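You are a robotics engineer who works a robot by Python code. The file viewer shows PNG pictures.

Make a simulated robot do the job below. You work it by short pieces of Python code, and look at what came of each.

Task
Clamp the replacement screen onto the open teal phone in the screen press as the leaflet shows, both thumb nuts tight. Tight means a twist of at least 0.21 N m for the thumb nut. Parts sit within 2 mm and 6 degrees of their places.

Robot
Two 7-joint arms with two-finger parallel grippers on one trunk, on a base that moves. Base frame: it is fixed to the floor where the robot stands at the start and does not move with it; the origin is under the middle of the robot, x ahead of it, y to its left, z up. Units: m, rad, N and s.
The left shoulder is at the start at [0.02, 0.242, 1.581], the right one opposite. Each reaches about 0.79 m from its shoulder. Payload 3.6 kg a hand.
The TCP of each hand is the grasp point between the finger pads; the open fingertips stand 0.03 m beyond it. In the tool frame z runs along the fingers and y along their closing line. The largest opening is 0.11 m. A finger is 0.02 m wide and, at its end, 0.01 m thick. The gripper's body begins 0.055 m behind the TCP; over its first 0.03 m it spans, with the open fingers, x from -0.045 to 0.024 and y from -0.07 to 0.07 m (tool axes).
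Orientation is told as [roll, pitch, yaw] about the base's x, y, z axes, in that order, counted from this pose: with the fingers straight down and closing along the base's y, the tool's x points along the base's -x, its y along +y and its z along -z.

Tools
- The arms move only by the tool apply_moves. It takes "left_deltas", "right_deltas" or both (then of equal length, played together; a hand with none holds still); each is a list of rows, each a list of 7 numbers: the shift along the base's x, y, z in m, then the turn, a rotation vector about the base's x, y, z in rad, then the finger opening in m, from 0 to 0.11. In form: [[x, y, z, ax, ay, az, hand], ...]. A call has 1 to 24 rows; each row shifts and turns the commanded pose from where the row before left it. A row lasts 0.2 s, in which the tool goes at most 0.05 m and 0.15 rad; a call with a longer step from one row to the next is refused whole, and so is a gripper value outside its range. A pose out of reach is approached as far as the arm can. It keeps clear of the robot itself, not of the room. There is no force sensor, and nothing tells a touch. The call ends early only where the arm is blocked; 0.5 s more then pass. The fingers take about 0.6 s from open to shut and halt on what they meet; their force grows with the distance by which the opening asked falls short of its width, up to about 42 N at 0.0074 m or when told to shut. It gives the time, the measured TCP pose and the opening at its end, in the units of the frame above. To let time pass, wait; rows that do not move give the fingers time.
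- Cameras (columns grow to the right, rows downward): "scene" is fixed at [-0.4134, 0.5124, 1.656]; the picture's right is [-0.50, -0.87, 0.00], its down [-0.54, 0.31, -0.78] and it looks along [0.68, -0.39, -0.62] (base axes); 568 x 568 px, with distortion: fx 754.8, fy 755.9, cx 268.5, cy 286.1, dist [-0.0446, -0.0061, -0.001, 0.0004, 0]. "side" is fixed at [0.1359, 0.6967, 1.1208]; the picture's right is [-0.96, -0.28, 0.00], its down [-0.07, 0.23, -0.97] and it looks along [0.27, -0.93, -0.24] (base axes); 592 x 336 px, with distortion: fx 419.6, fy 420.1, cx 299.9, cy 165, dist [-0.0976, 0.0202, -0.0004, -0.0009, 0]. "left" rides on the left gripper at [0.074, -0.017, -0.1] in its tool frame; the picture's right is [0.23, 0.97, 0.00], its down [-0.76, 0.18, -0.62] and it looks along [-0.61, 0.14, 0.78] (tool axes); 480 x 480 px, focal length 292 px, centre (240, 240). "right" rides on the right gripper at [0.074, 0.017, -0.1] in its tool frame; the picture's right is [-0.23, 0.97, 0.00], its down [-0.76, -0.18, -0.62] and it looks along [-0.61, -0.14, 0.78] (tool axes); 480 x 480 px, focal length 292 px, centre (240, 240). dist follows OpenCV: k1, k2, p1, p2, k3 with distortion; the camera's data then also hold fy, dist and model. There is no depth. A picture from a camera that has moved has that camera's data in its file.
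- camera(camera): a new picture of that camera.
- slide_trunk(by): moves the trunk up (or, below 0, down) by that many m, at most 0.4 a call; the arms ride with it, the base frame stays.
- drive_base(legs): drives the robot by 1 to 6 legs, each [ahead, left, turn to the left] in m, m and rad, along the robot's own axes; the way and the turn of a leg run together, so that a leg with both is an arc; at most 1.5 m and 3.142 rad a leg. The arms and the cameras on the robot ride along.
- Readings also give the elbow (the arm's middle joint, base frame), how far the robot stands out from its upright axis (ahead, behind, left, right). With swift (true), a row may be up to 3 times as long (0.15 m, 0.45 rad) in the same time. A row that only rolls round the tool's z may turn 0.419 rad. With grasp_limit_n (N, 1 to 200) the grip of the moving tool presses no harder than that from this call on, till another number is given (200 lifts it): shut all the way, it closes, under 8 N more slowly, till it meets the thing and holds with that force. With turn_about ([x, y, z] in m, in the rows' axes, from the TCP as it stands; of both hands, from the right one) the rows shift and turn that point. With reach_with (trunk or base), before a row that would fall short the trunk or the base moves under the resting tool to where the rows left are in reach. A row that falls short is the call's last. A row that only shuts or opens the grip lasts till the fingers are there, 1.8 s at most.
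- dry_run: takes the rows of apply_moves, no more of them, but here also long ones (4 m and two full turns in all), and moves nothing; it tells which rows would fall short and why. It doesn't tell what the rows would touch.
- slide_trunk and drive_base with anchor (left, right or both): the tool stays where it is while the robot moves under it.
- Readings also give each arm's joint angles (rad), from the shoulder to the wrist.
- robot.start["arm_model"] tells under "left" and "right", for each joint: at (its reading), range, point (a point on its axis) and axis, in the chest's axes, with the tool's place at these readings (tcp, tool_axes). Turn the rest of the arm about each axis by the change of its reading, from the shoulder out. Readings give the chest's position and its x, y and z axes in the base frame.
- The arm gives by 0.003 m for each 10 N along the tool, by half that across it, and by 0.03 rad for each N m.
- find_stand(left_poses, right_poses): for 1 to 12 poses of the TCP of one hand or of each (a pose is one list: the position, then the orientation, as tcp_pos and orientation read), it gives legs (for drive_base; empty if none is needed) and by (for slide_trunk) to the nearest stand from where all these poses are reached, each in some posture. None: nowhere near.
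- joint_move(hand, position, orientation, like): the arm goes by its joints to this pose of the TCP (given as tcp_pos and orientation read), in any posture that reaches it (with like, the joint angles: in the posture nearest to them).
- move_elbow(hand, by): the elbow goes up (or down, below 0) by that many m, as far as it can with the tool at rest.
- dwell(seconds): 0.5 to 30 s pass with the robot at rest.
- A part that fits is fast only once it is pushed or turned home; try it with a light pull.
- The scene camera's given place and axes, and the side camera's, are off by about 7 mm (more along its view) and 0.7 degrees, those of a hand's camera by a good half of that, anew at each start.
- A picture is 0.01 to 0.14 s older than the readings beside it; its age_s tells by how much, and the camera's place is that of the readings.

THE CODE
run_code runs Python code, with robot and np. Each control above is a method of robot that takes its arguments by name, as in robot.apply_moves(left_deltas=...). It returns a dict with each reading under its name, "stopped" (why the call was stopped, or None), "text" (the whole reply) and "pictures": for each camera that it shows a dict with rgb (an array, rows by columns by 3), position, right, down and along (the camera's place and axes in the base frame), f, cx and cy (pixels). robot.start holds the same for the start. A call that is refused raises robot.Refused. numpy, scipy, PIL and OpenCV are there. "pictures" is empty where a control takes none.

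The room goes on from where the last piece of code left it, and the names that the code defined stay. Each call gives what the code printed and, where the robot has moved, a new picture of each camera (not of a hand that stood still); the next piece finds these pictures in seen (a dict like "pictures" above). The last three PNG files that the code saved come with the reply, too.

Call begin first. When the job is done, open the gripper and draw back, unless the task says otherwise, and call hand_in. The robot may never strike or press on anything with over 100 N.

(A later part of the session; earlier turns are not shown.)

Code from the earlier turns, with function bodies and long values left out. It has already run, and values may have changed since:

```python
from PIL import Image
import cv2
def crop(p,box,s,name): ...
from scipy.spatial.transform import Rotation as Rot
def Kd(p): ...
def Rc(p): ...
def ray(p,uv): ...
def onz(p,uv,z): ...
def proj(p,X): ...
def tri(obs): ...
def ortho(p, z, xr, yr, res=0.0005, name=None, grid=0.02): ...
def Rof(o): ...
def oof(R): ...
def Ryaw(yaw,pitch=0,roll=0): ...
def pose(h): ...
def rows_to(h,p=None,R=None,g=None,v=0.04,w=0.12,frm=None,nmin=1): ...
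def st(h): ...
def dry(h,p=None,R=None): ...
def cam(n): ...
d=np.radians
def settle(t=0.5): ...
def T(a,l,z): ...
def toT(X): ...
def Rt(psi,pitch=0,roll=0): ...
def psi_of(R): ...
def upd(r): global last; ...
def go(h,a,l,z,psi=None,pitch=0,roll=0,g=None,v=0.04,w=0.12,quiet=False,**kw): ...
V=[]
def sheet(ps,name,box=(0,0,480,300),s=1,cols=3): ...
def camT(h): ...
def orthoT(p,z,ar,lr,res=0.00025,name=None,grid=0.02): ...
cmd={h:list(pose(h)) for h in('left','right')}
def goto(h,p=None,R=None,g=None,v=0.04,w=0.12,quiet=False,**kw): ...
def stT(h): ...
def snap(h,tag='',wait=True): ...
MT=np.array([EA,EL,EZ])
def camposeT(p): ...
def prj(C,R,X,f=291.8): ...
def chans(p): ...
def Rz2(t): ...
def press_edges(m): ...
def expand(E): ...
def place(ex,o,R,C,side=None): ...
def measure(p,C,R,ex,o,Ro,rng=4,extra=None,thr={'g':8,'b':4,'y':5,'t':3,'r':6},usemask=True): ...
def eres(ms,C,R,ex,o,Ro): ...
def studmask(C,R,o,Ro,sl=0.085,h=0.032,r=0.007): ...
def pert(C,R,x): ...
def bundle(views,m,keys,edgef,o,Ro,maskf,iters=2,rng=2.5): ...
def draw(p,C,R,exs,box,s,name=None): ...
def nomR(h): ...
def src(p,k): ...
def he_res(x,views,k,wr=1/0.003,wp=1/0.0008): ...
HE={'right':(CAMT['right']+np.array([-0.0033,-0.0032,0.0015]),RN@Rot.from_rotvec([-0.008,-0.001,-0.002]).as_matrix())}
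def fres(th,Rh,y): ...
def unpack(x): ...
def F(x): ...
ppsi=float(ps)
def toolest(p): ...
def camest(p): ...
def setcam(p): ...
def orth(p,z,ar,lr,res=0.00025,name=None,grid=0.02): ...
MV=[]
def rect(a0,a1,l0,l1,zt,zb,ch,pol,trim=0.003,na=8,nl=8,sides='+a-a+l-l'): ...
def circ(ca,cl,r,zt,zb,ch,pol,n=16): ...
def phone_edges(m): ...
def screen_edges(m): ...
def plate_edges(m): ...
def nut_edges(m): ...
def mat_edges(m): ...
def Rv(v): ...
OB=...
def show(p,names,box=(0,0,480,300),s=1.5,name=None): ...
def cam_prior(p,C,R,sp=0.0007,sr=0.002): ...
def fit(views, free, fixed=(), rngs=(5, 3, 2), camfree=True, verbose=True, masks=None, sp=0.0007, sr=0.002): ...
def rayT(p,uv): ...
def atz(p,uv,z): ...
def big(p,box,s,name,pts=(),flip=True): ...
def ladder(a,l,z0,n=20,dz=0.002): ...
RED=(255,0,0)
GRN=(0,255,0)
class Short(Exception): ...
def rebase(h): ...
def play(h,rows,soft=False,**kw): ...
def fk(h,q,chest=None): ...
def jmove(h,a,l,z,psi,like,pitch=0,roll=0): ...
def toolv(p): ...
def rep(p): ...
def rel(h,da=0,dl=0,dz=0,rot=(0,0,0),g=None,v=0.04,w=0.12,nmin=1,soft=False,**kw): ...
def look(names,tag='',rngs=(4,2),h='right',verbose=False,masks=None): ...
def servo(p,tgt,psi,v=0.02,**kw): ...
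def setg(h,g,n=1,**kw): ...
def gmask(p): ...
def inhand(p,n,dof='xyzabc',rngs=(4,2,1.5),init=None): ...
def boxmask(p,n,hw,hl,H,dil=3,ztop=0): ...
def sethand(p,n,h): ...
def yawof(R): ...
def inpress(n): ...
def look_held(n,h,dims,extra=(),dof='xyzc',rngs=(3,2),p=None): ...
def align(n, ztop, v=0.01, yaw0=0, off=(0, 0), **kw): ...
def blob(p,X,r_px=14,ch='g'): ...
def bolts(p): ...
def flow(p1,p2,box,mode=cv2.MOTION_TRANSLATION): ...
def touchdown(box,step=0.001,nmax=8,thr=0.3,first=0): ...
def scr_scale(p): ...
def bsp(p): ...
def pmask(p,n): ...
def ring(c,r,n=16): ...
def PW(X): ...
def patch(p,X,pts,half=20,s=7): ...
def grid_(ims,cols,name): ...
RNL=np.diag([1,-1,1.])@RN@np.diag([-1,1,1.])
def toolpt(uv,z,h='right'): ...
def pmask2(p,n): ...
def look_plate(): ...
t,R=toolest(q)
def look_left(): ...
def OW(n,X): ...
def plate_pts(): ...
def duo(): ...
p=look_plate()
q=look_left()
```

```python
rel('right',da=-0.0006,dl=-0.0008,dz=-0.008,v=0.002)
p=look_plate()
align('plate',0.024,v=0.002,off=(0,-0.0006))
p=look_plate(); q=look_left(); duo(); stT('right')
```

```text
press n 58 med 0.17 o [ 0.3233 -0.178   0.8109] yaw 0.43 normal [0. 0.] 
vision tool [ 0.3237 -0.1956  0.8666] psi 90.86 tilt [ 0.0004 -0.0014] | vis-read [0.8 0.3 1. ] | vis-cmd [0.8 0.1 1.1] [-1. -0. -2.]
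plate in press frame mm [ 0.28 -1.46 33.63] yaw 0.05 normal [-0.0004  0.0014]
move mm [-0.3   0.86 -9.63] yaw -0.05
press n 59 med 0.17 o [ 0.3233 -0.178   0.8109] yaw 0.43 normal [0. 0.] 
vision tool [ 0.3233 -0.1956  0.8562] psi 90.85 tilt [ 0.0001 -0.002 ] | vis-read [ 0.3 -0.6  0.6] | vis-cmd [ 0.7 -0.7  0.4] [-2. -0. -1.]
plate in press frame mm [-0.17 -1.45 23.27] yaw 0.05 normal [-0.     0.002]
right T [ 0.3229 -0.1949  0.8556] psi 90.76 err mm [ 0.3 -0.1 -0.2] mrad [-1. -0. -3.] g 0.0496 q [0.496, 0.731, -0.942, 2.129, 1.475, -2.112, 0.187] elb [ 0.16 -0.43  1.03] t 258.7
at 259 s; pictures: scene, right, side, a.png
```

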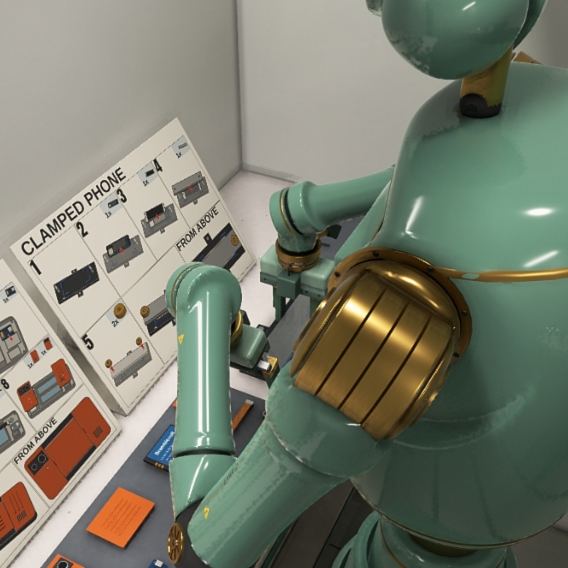

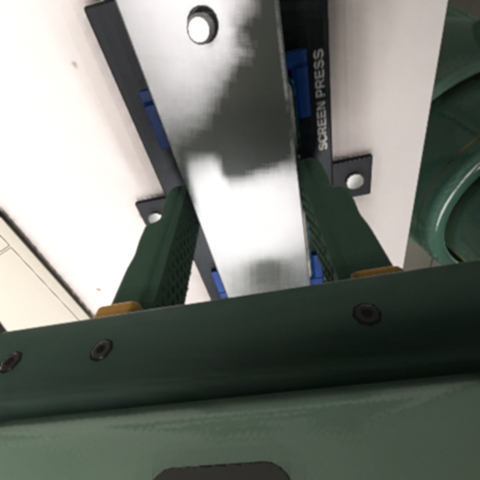

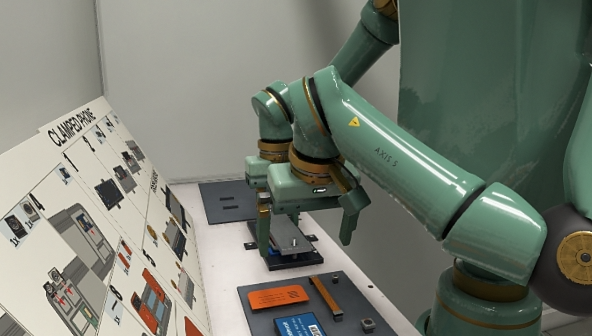

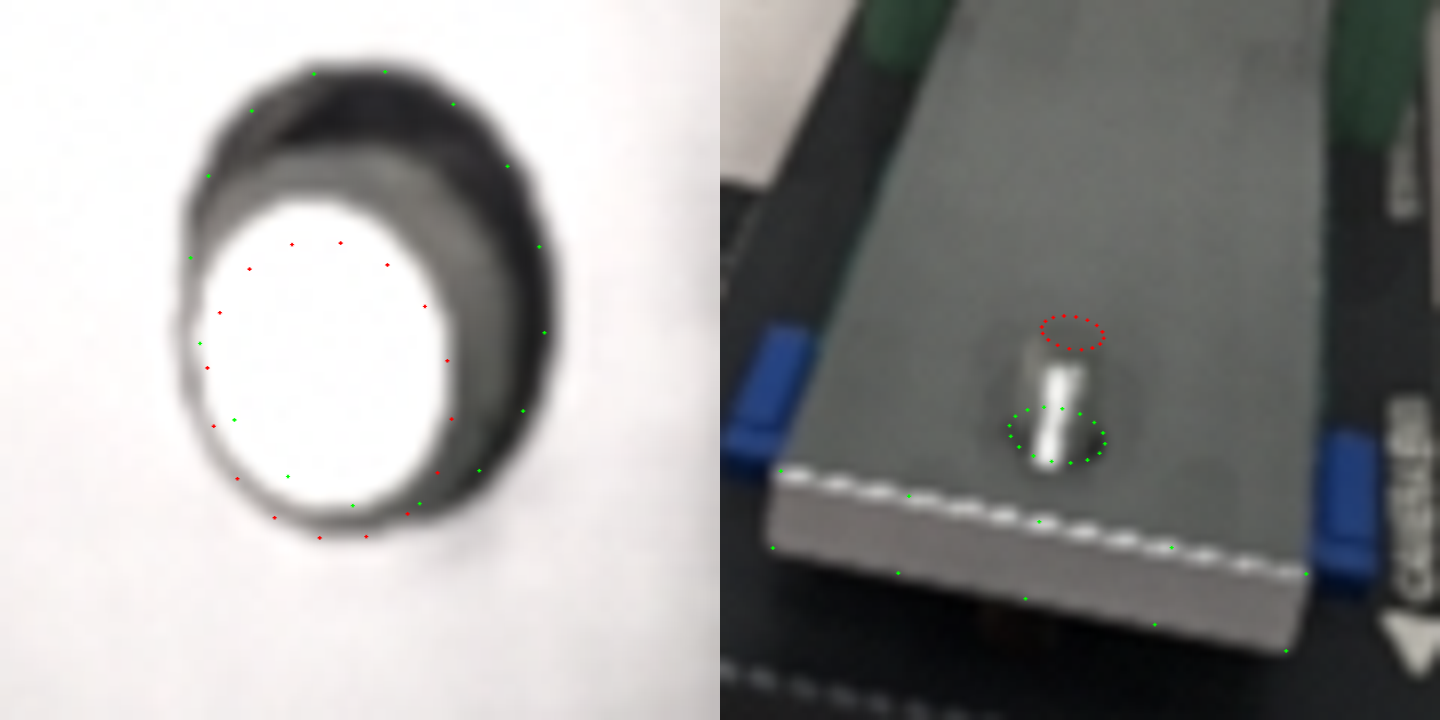

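```python
def zvis(p):
    q=dict(p); fit([q],{},['press'],rngs=(2,),verbose=False,sp=0.01,sr=0.002,masks=pmask2); return toolv(q)[0]
rel('right',dl=0.0006); p=look_plate(); z0=zvis(p); q0=snap('left','obs',False)
for k in range(6):
    rel('right',dz=-0.001); p=look_plate(); z1=zvis(p); q1=snap('left','obs',False)
    u=prj(q['C'],q['R'],OW('plate',[0,0.099,0])).astype(int)
    print('>> cmd %.4f'%cmd['right'][0][2],z1,'dz %.2f'%((z1-z0)[2]*1000),'left flow',flow(q0,q1,(u[0]-30,u[1]-7,u[0]+30,u[1]+7)).round(2))
    if (z0-z1)[2]<0.0003 and k>0: break
    z0=z1;q0=q1
q=look_left(); duo()
```

```text
press n 57 med 0.16 o [ 0.3233 -0.178   0.8109] yaw 0.43 normal [0. 0.] 
vision tool [ 0.3232 -0.1951  0.8562] psi 90.84 tilt [ 0.0001 -0.0016] | vis-read [ 0.6  0.  -0.2] | vis-cmd [ 0.6 -0.8  0.4] [-2. -0. -2.]
plate in press frame mm [-0.19 -0.94 23.23] yaw 0.03 normal [-0.0001  0.0016]
press n 58 med 0.17 o [ 0.3233 -0.178   0.8109] yaw 0.43 normal [0. 0.] 
vision tool [ 0.3234 -0.1944  0.8547] psi 90.83 tilt [ 0.0005 -0.0022] | vis-read [0.3 0.4 0.1] | vis-cmd [ 0.8 -0.2 -0.1] [-2. -0. -2.]
plate in press frame mm [ 0.02 -0.32 21.8 ] yaw 0.02 normal [-0.0005  0.0022]
>> cmd 0.8548 [ 0.3234 -0.1944  0.8547] dz -1.42 left flow [-0.05 -2.03]
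press n 58 med 0.15 o [ 0.3233 -0.178   0.8109] yaw 0.43 normal [0. 0.] 
vision tool [ 0.3235 -0.1945  0.8548] psi 90.83 tilt [ 0.0006 -0.0022] | vis-read [0.3 0.3 0.1] | vis-cmd [ 0.9 -0.2  1. ] [-2. -1. -2.]
plate in press frame mm [ 0.06 -0.35 21.82] yaw 0.02 normal [-0.0005  0.0023]
>> cmd 0.8538 [ 0.3235 -0.1944  0.8548] dz 0.03 left flow [-0.16  0.02]
at 262 s; pictures: scene, side, a.png
```

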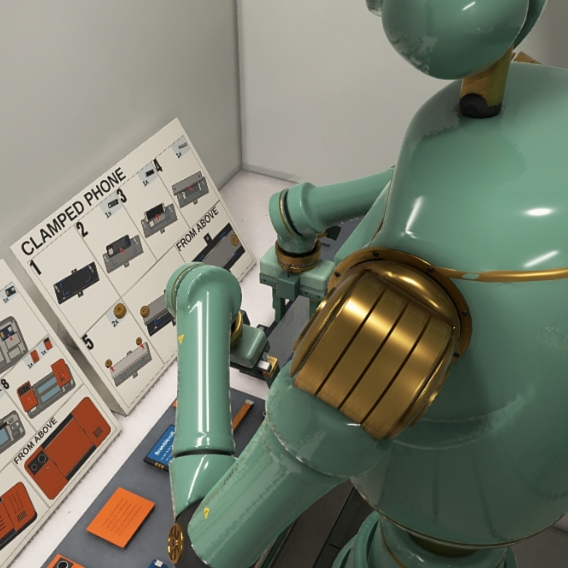

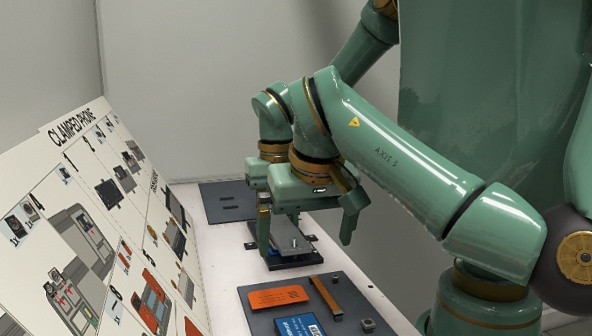

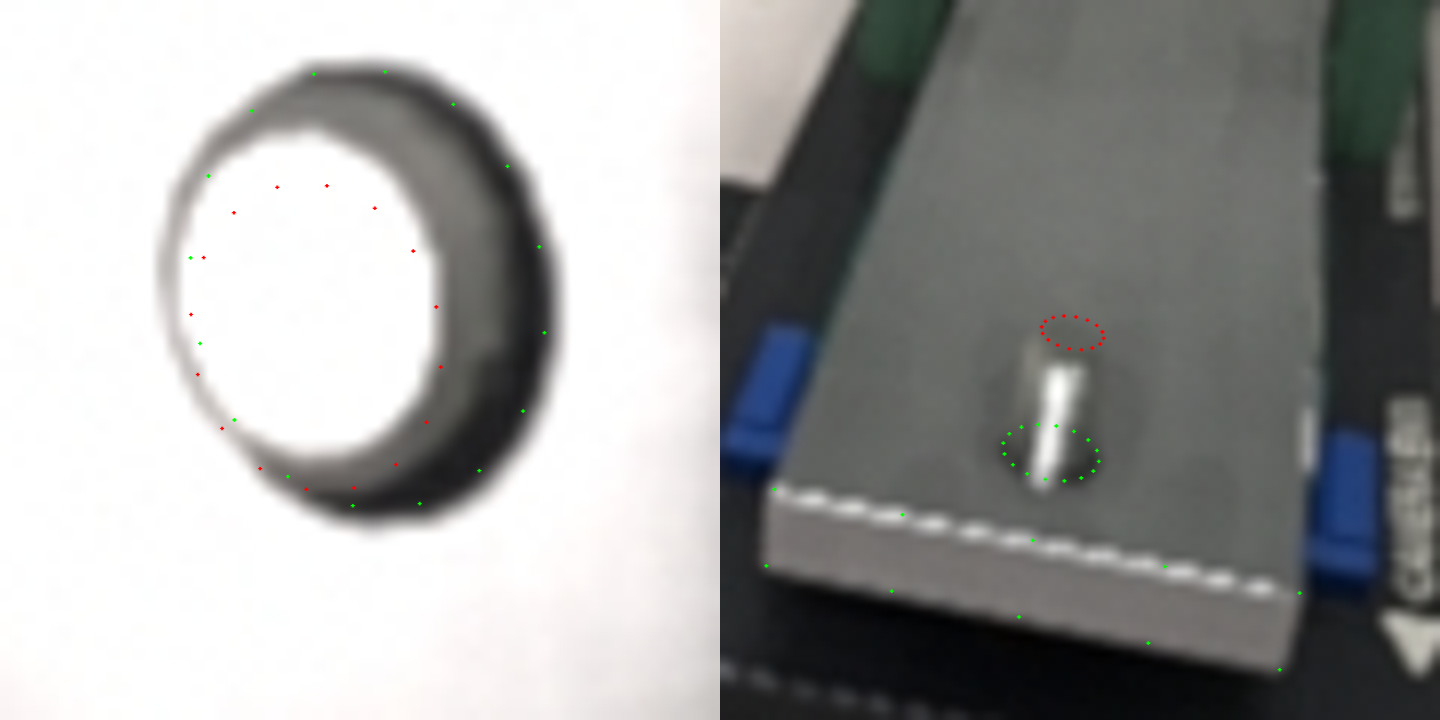

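```python
rel('right',dz=0.001)
setg('right',0.066)
q2=look_left(); print('plate end moved',flow(q,q2,(u[0]-30,u[1]-7,u[0]+30,u[1]+7)))
rel('right',dz=0.05,v=0.015)
PLV=[setcam(snap('right','plate_in'))]
go('right',0.3233,-0.20,0.91,0,g=0.11); PLV.append(setcam(snap('right','plate_in')))
go('right',0.29,-0.40,0.91,45,quiet=True)
go('right',0.276,-0.45,0.875,90,g=0.06); NA=[setcam(snap('right','nutA'))]
go('right',0.276,-0.385,0.875,90,g=0.06); NA.append(setcam(snap('right','nutA')))
for p in NA: fit([p],{},['mat','nutA'],rngs=(4,2),verbose=False); rep(p)
Image.fromarray(np.hstack([orth(p,0.8201,(0.251,0.301),(-0.4565,-0.4065),0.00007,grid=0.01) for p in NA])).save('a.png')
show(PLV[1],[],(40,0,460,260),3.4,'b.png');
```

```text
grip 0.0665
plate end moved [nan nan]
right T [ 0.3246 -0.1995  0.9094] psi -0.40 err mm [ 1.3  0.5 -0.6] mrad [-1.  3. -7.] g 0.11 q [0.695, 0.813, -1.026, 2.238, 1.703, -2.182, 1.941] elb [ 0.19 -0.46  1.07] t 267.6
right T [ 0.2761 -0.4497  0.8753] psi 89.96 err mm [0.1 0.3 0.3] mrad [-1.  3. -1.] g 0.0598 q [0.157, 1.59, -0.749, 2.068, 1.527, -1.138, -0.675] elb [ 0.07 -0.55  1.24] t 272.0
right T [ 0.2767 -0.3848  0.8747] psi 89.90 err mm [ 0.7  0.2 -0.3] mrad [-3.  1. -2.] g 0.0598 q [0.195, 1.436, -0.73, 2.203, 1.45, -1.384, -0.394] elb [ 0.07 -0.55  1.19] t 273.3
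vision tool [ 0.2775 -0.4492  0.8752] psi 90.00 tilt [-0.0039 -0.0012] | vis-read [ 0.9  0.8 -0.4] | vis-cmd [1.5 0.8 0.2] [-1.  4. -0.]
vision tool [ 0.2771 -0.3849  0.8746] psi 89.95 tilt [-0.0037 -0.0012] | vis-read [ 0.8 -0.2 -0.2] | vis-cmd [ 1.1  0.1 -0.4] [-1.  4. -1.]
at 274 s; pictures: scene, right, side, a.png, b.png
```

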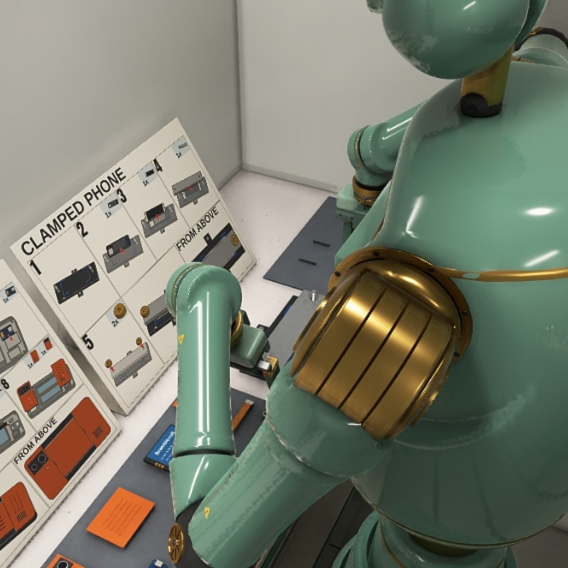

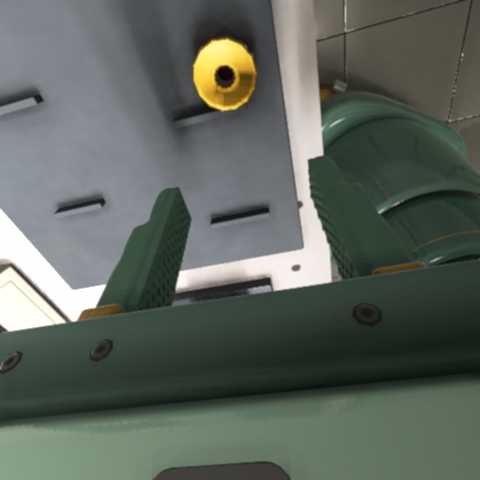

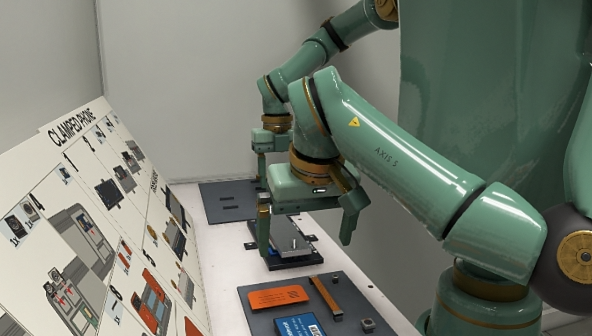

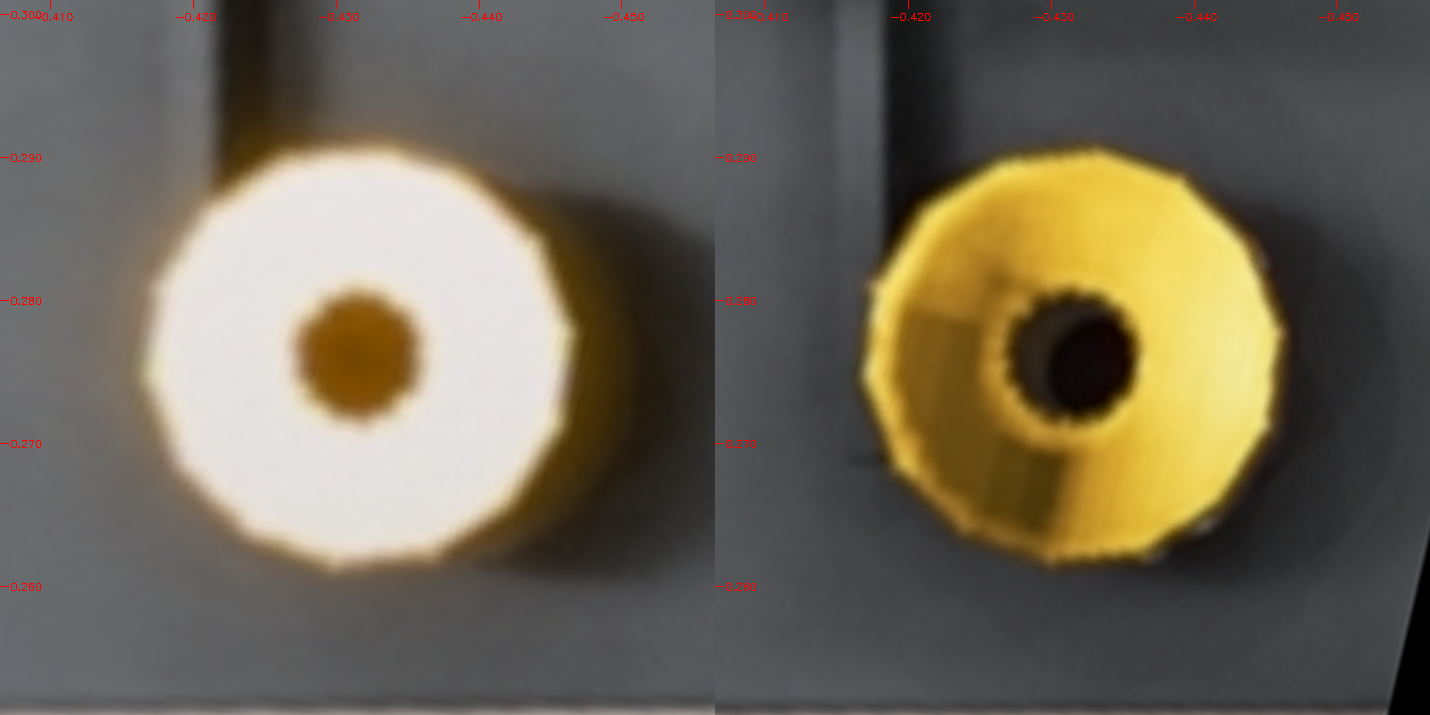

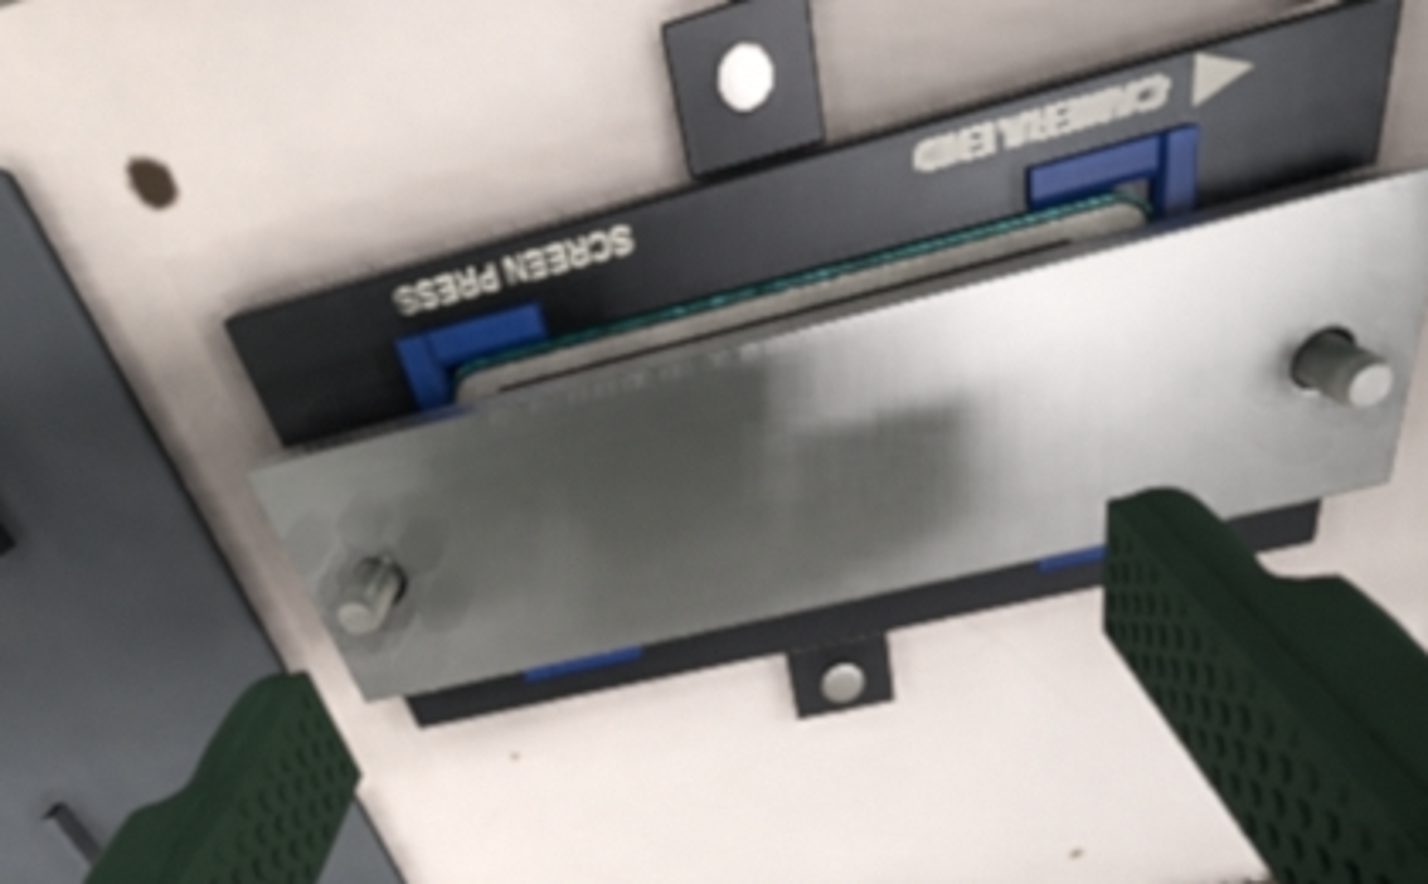

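```python
def nut_edges(m):
    E=[]; ap=m['R']; hs=ap*np.tan(np.pi/14)*0.8
    for k in range(14):
        t=k*2*np.pi/14; n=np.array([np.cos(t),np.sin(t)]); e=np.array([-n[1],n[0]])
        E.append((tuple(ap*n-hs*e),tuple(ap*n+hs*e),tuple(n),0,-m['H'],'y',1,3))
    return E+circ(0,0,m['r'],0,0,'g',-1,12)
for n in('nutA','nutB'): OB[n]['f']=nut_edges; OB[n]['m']=dict(R=0.0145,H=0.009,r=0.0043)
OB['nutA']['R']=Rz2(d(6))
fit([NA[1],MV[0],MV[3],MV[4],MV[7],MV[8]],{'nutA':('xyzc',['R','r'])},['mat'],rngs=(2,1.5))
o=OB['nutA']['o'].copy(); yw=yawof(OB['nutA']['R'])
servo(NA[1],[o[0],o[1],0.858],90+yw,v=0.02,g=0.042)
p=look(['mat','nutA'],verbose=True)
servo(p,[o[0],o[1],0.8408],90+yw,v=0.006)
p=look(['mat','nutA'],verbose=True)
show(p,['nutA'],(160,90,340,230),7,'a.png');
```

```text
nutA n 250 med 0.27 o [ 0.2761 -0.4313  0.8204] yaw 6.40 normal [0. 0.] {'R': 14.26, 'H': 9.0, 'r': 4.17}
mat n 263 med 0.08 o [ 0.3474 -0.4562  0.8045] yaw 0.44 normal [0.    0.001] 
mat n 20 med 0.11 o [ 0.3474 -0.4562  0.8045] yaw 0.44 normal [0.    0.001] 
nutA n 44 med 0.81 o [ 0.2761 -0.4313  0.8204] yaw 6.40 normal [0. 0.] 
vision tool [ 0.2759 -0.4323  0.8587] psi 96.23 tilt [0.0031 0.0048] | vis-read [-0.9 -0.8 -1. ] | vis-cmd [ 0.9 -0.7  0.1] [ 3. -0. -4.]
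mat n 14 med 0.14 o [ 0.3474 -0.4562  0.8045] yaw 0.44 normal [0.    0.001] 
nutA n 36 med 0.56 o [ 0.2761 -0.4313  0.8204] yaw 6.40 normal [0. 0.] 
vision tool [ 0.2761 -0.43    0.8408] psi 96.66 tilt [-0.0026 -0.0062] | vis-read [ 0.4  0.7 -0.4] | vis-cmd [0.9 0.5 0. ] [-3.  2.  0.]
at 277 s; pictures: scene, right, side, a.png
```

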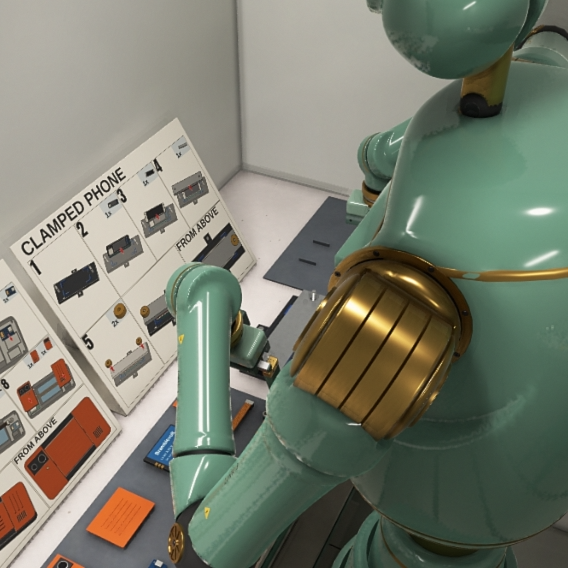

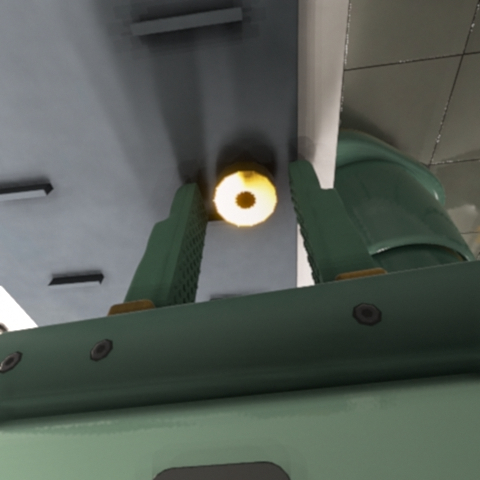

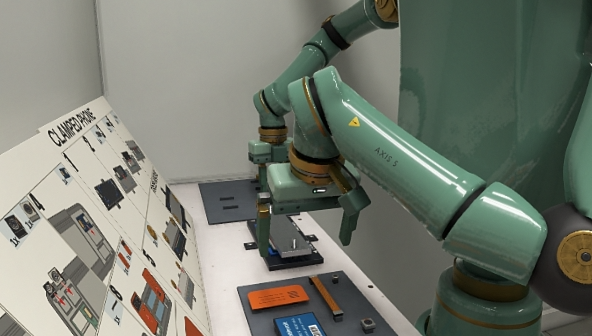

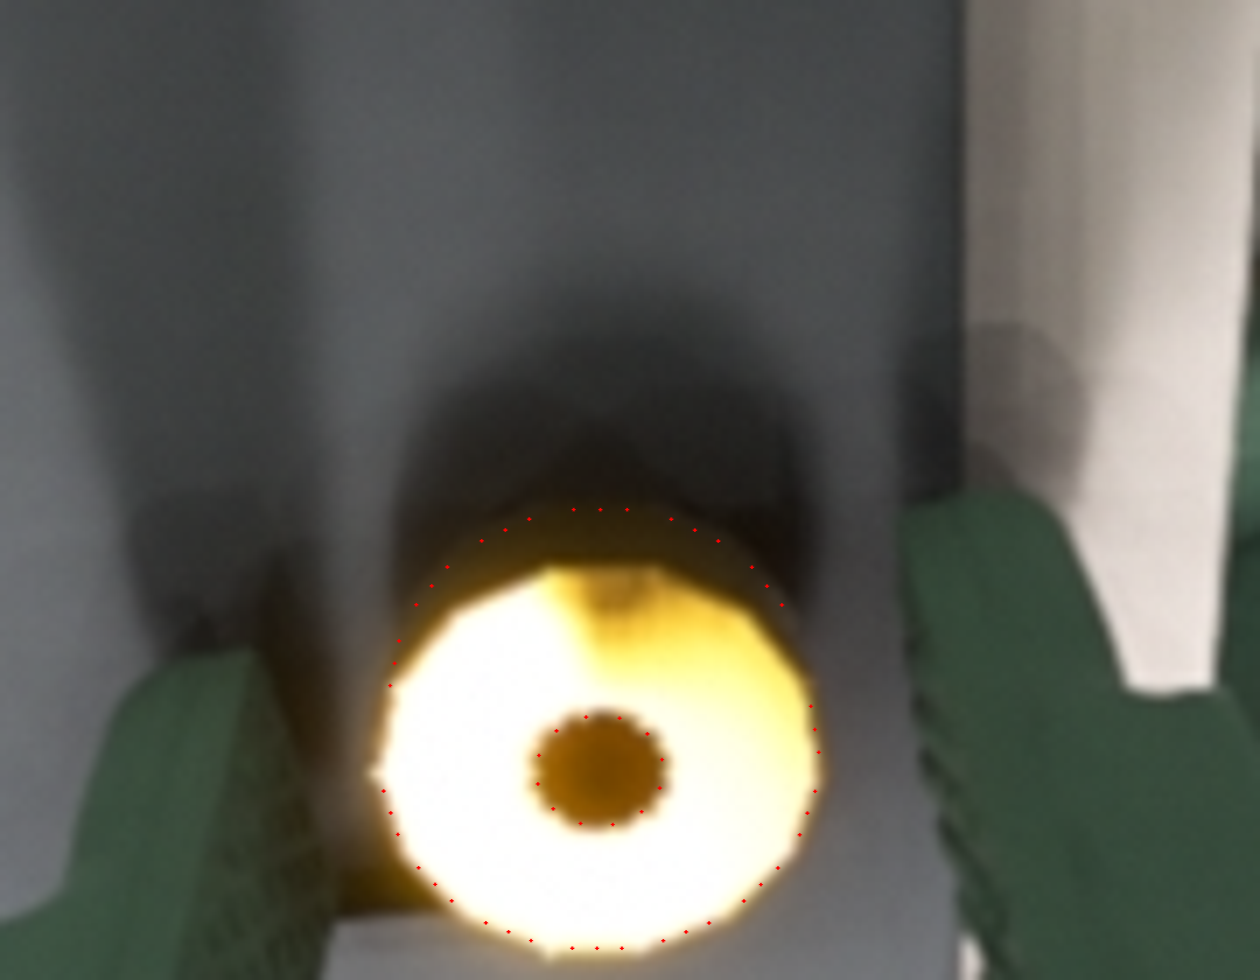

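```python
def nut_top(m):
    E=[]; ap=m['R']; hs=ap*np.tan(np.pi/14)*0.8
    for k in range(14):
        t=k*2*np.pi/14; n=np.array([np.cos(t),np.sin(t)]); e=np.array([-n[1],n[0]])
        E.append((tuple(ap*n-hs*e),tuple(ap*n+hs*e),tuple(n),0,0,'r',1,3))
    return E+circ(0,0,m['r'],0,0,'g',-1,14)
OB['nutA']['f']=nut_top; OB['nutA']['m'].update(R=0.0143,r=0.0043)
fit([p],{},['mat','nutA'],rngs=(2,1.5)); rep(p)
servo(p,[o[0],o[1],0.8406],90+yw,v=0.006)
p=look(['mat','nutA'],verbose=True)
t,R=toolv(p); Hn=(R.T@(OB['nutA']['o']-t),R.T@OB['nutA']['R']); print(Hn[0])
```

```text
mat n 14 med 0.04 o [ 0.3474 -0.4562  0.8045] yaw 0.44 normal [0.    0.001] 
nutA n 56 med 0.23 o [ 0.2761 -0.4313  0.8204] yaw 6.40 normal [0. 0.] 
vision tool [ 0.2759 -0.43    0.8406] psi 96.67 tilt [-0.0012 -0.0062] | vis-read [ 0.2  0.7 -0.6] | vis-cmd [ 0.7  0.5 -0.2] [-3.  1.  0.]
mat n 15 med 0.06 o [ 0.3474 -0.4562  0.8045] yaw 0.44 normal [0.    0.001] 
nutA n 56 med 0.17 o [ 0.2761 -0.4313  0.8204] yaw 6.40 normal [0. 0.] 
vision tool [ 0.2761 -0.4307  0.8402] psi 96.18 tilt [0.0016 0.0056] | vis-read [-0.1  1.6 -0.6] | vis-cmd [ 0.8  1.1 -0.6] [ 3. -1. -3.]
[0.0007 0.0002 0.0198]
at 278 s; pictures: scene, side
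```

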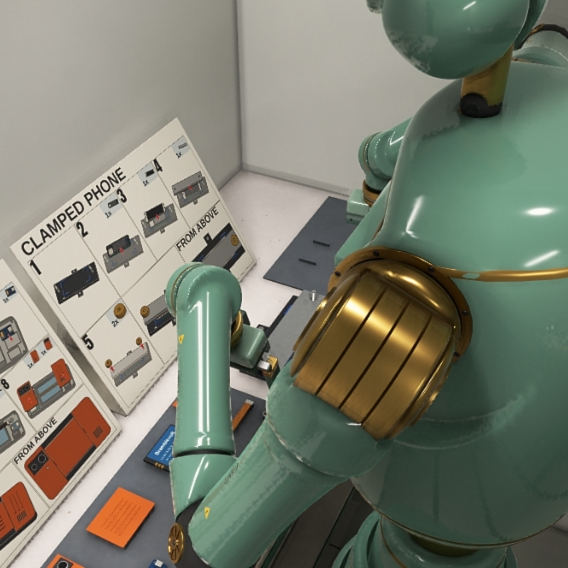

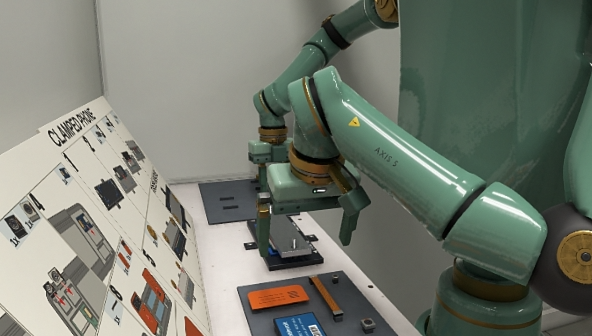

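```python
rel('right',dl=-0.0006)
p=look(['mat','nutA']); t,R=toolv(p); Hn=(R.T@(OB['nutA']['o']-t),R.T@OB['nutA']['R']); print(Hn[0])
setg('right',0.0,grasp_limit_n=15)
rel('right',dz=0.012,v=0.004)
p=setcam(snap('right','held')); Hn=inhand(p,'nutA','xyc',init=Hn,rngs=(2,1.5))
rel('right',dz=0.04,v=0.02)
go('right',0.32,-0.30,0.895,150,v=0.03,quiet=True)
go('right',0.3239,-0.262,0.889,180,v=0.02)
p=setcam(snap('right','held')); sethand(p,'nutA',Hn)
q=look_left()
b=patch(q,OB['nutA']['o']-[0,0,0.015],[],30,12); Image.fromarray(np.hstack([show(p,['nutA'],(185,135,305,255),6),b[::-1,::-1]])).save('a.png')
```

```text
vision tool [ 0.276  -0.4322  0.8408] psi 96.25 tilt [0.0022 0.0058] | vis-read [ 0.3  1.8 -0.6] | vis-cmd [0.6 0.1 0.1] [ 3. -1. -2.]
[-0.0008 -0.0001  0.0204]
grip 0.0294
nutA in hand [-0.37  0.13 20.41] axes [-0.0055 -0.0028 -1.    ] [-1.      0.0072  0.0055]
right T [ 0.3245 -0.2634  0.8873] psi -180.19 err mm [ 0.6 -1.4 -1.7] mrad [-0. -2. -3.] g 0.0294 q [0.515, 0.977, -0.869, 2.21, 1.58, -1.981, -1.506] elb [ 0.15 -0.49  1.08] t 286.5
at 287 s; pictures: scene, right, side, a.png
```

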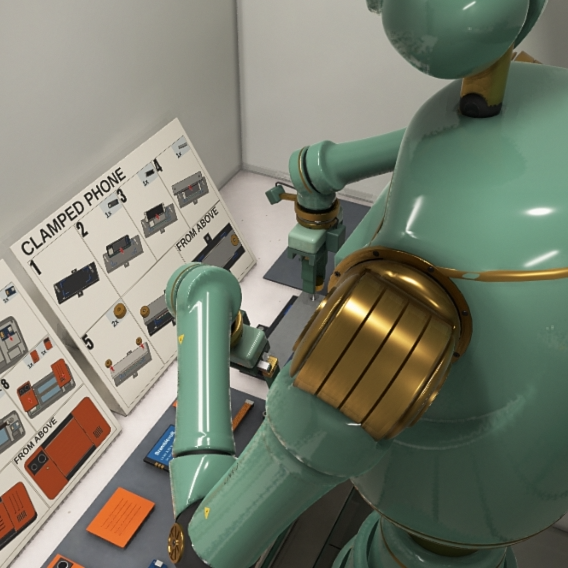

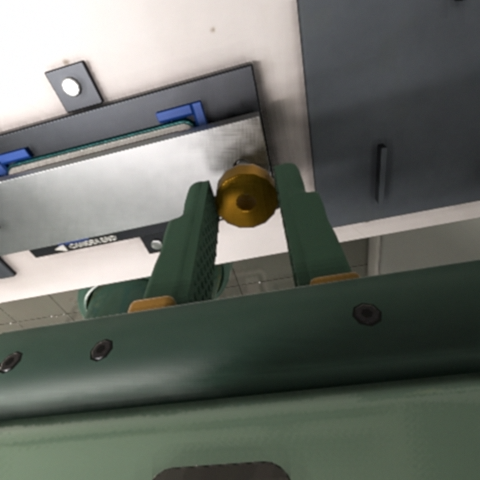

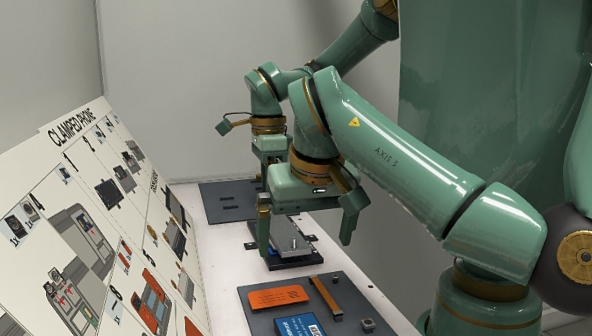

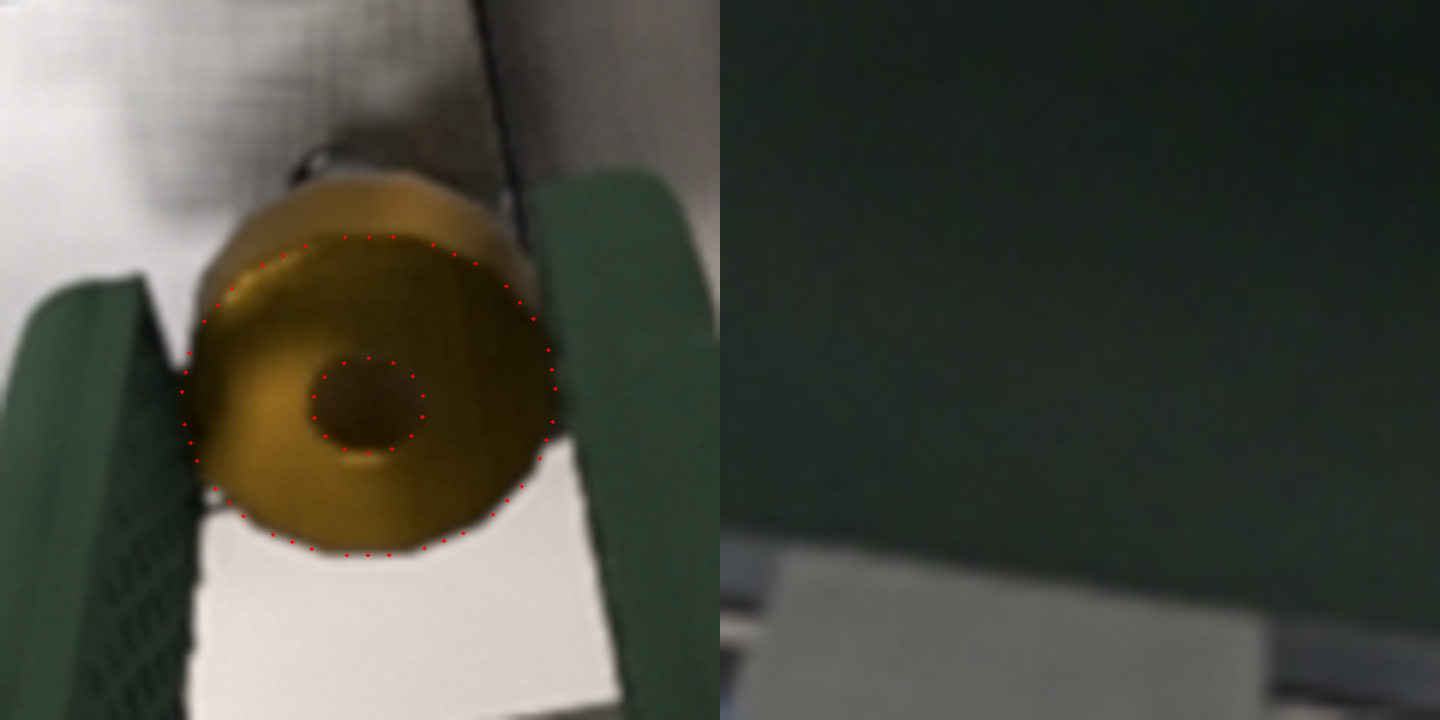

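```python
r=robot.dry_run(left_deltas=rows_to('left',T(0.33,-0.085,0.905),Rt(-90,-52),None,1,3,frm=cmd['left'])); print(r['text'])
if 'every row' in r['text']:
    go('left',0.33,-0.04,0.915,-90,-35,v=0.03,quiet=True)
    go('left',0.33,-0.085,0.905,-90,-52,v=0.02)
    settle(); q=look_left(); print(q['C'])
    b=patch(q,OB['nutA']['o']-[0,0,0.015],[],45,11); Image.fromarray(b[::-1,::-1]).save('a.png')
```

```text
every row is in reach
left T [ 0.3292 -0.0832  0.905 ] psi -90.01 err mm [-0.8  1.8  0. ] mrad [ 3. -2.  2.] g 0.1101 q [0.236, 0.11, -0.702, 1.911, 1.257, -1.518, -0.328] elb [0.12 0.26 0.94] t 289.1
[0.3161 0.0413 0.9091]
at 290 s; pictures: scene, left, side, a.png
```

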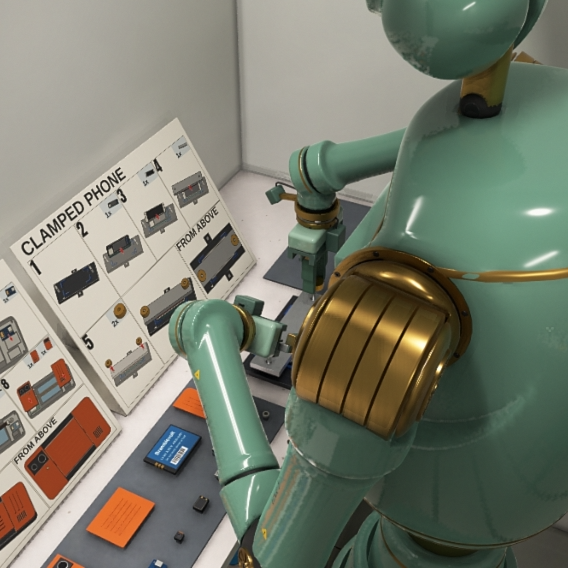

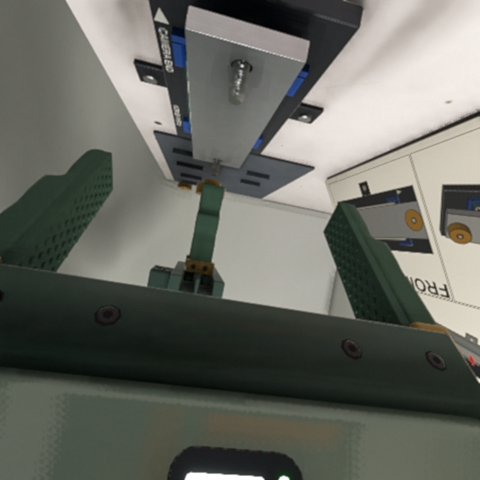

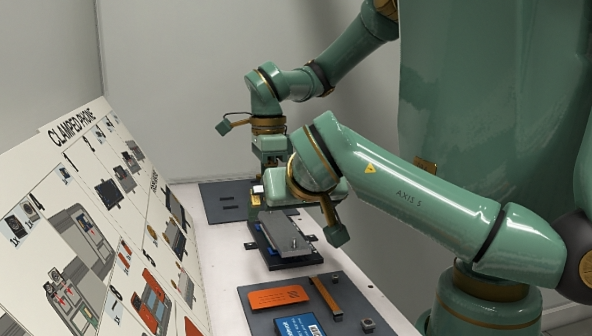

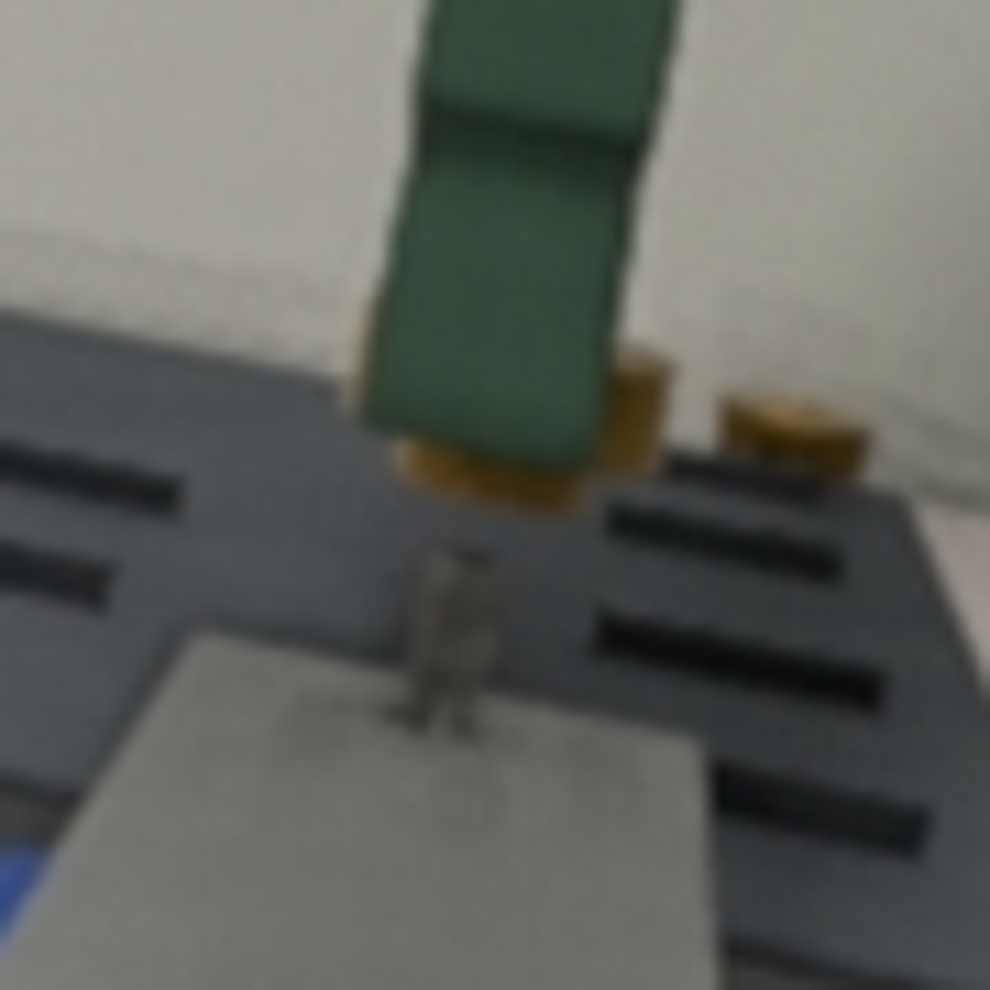

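```python
OB['plate']['o']=PW([0,0.0002,0.0218]); OB['plate']['R']=Rz2(ppsi)
def nutmask(p,c,r=0.017,z0=0.002,z1=-0.016):
    m=np.zeros((480,480),np.uint8); u=prj(p['C'],p['R'],np.vstack([ring(np.array(c)+[0,0,z],r) for z in(z0,z1)]))
    if np.abs(u).max()<1e4: cv2.fillConvexPoly(m,cv2.convexHull(np.round(u).astype(np.int32)),1)
    return m>0
NUTS=['nutA']
def pmask3(p,n):
    M=pmask2(p,n)
    for k in NUTS: M=M|nutmask(p,OB[k]['o'])
    return M
STUD={'R':PW([0,-0.0844,0.036]),'L':PW([0,0.0841,0.036])}
def look_nut(n,s,held=True,quiet=False):
    p=setcam(snap('right','nut'))
    if held: sethand(p,n,Hn)
    fit([p],{},['press'],rngs=(3,2),masks=pmask3,verbose=not quiet)
    if held: sethand(p,n,Hn)
    t,R=toolv(p)
    print('tool-stud mm',((t-STUD[s])*1000).round(2),'psi %.2f'%psi_of(MT.T@R),'tilt',R[:2,2].round(4),'vis-cmd',((t-MT@p['cp'])*1000).round(1),(Rot.from_matrix(R@(MT@p['cR']).T).as_rotvec()*1000).round(0),'| nut-stud',((OB[n]['o']-STUD[s])*1000).round(2),'q7',p['q'][6],'g',p['g'])
    return p
p=look_nut('nutA','R')
e=OB['nutA']['o']-STUD['R']; rel('right',-e[0],-e[1],0.018-e[2],v=0.003)
p=look_nut('nutA','R'); q=look_left()
def duo_nut(n,s):
    pts=[(ring(STUD[s],0.003),RED),(ring(OB[n]['o']-[0,0,0.0159],0.0085),GRN)]
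    b=patch(q,STUD[s]+[0,0,0.003],pts,30,12); Image.fromarray(np.hstack([show(p,['press',n],(150,60,330,240),4),b[::-1,::-1]])).save('a.png')
duo_nut('nutA','R')
```

```text
press n 61 med 0.11 o [ 0.3233 -0.178   0.8109] yaw 0.43 normal [0. 0.] 
tool-stud mm [ 0.22 -1.17 41.85] psi -180.34 tilt [-0.0001  0.0038] vis-cmd [ 0.2 -1.5 -0.3] [ 4.  0. -6.] | nut-stud [-0.16 -1.22 21.44] q7 -1.503 g 0.0294
press n 56 med 0.12 o [ 0.3233 -0.178   0.8109] yaw 0.43 normal [0. 0.] 
tool-stud mm [ 0.01  0.35 38.03] psi -180.34 tilt [0.001  0.0043] vis-cmd [-0.1 -1.2 -0.6] [ 4. -1. -6.] | nut-stud [-0.34  0.31 17.62] q7 -1.508 g 0.0294
at 291 s; pictures: scene, right, side, a.png
```

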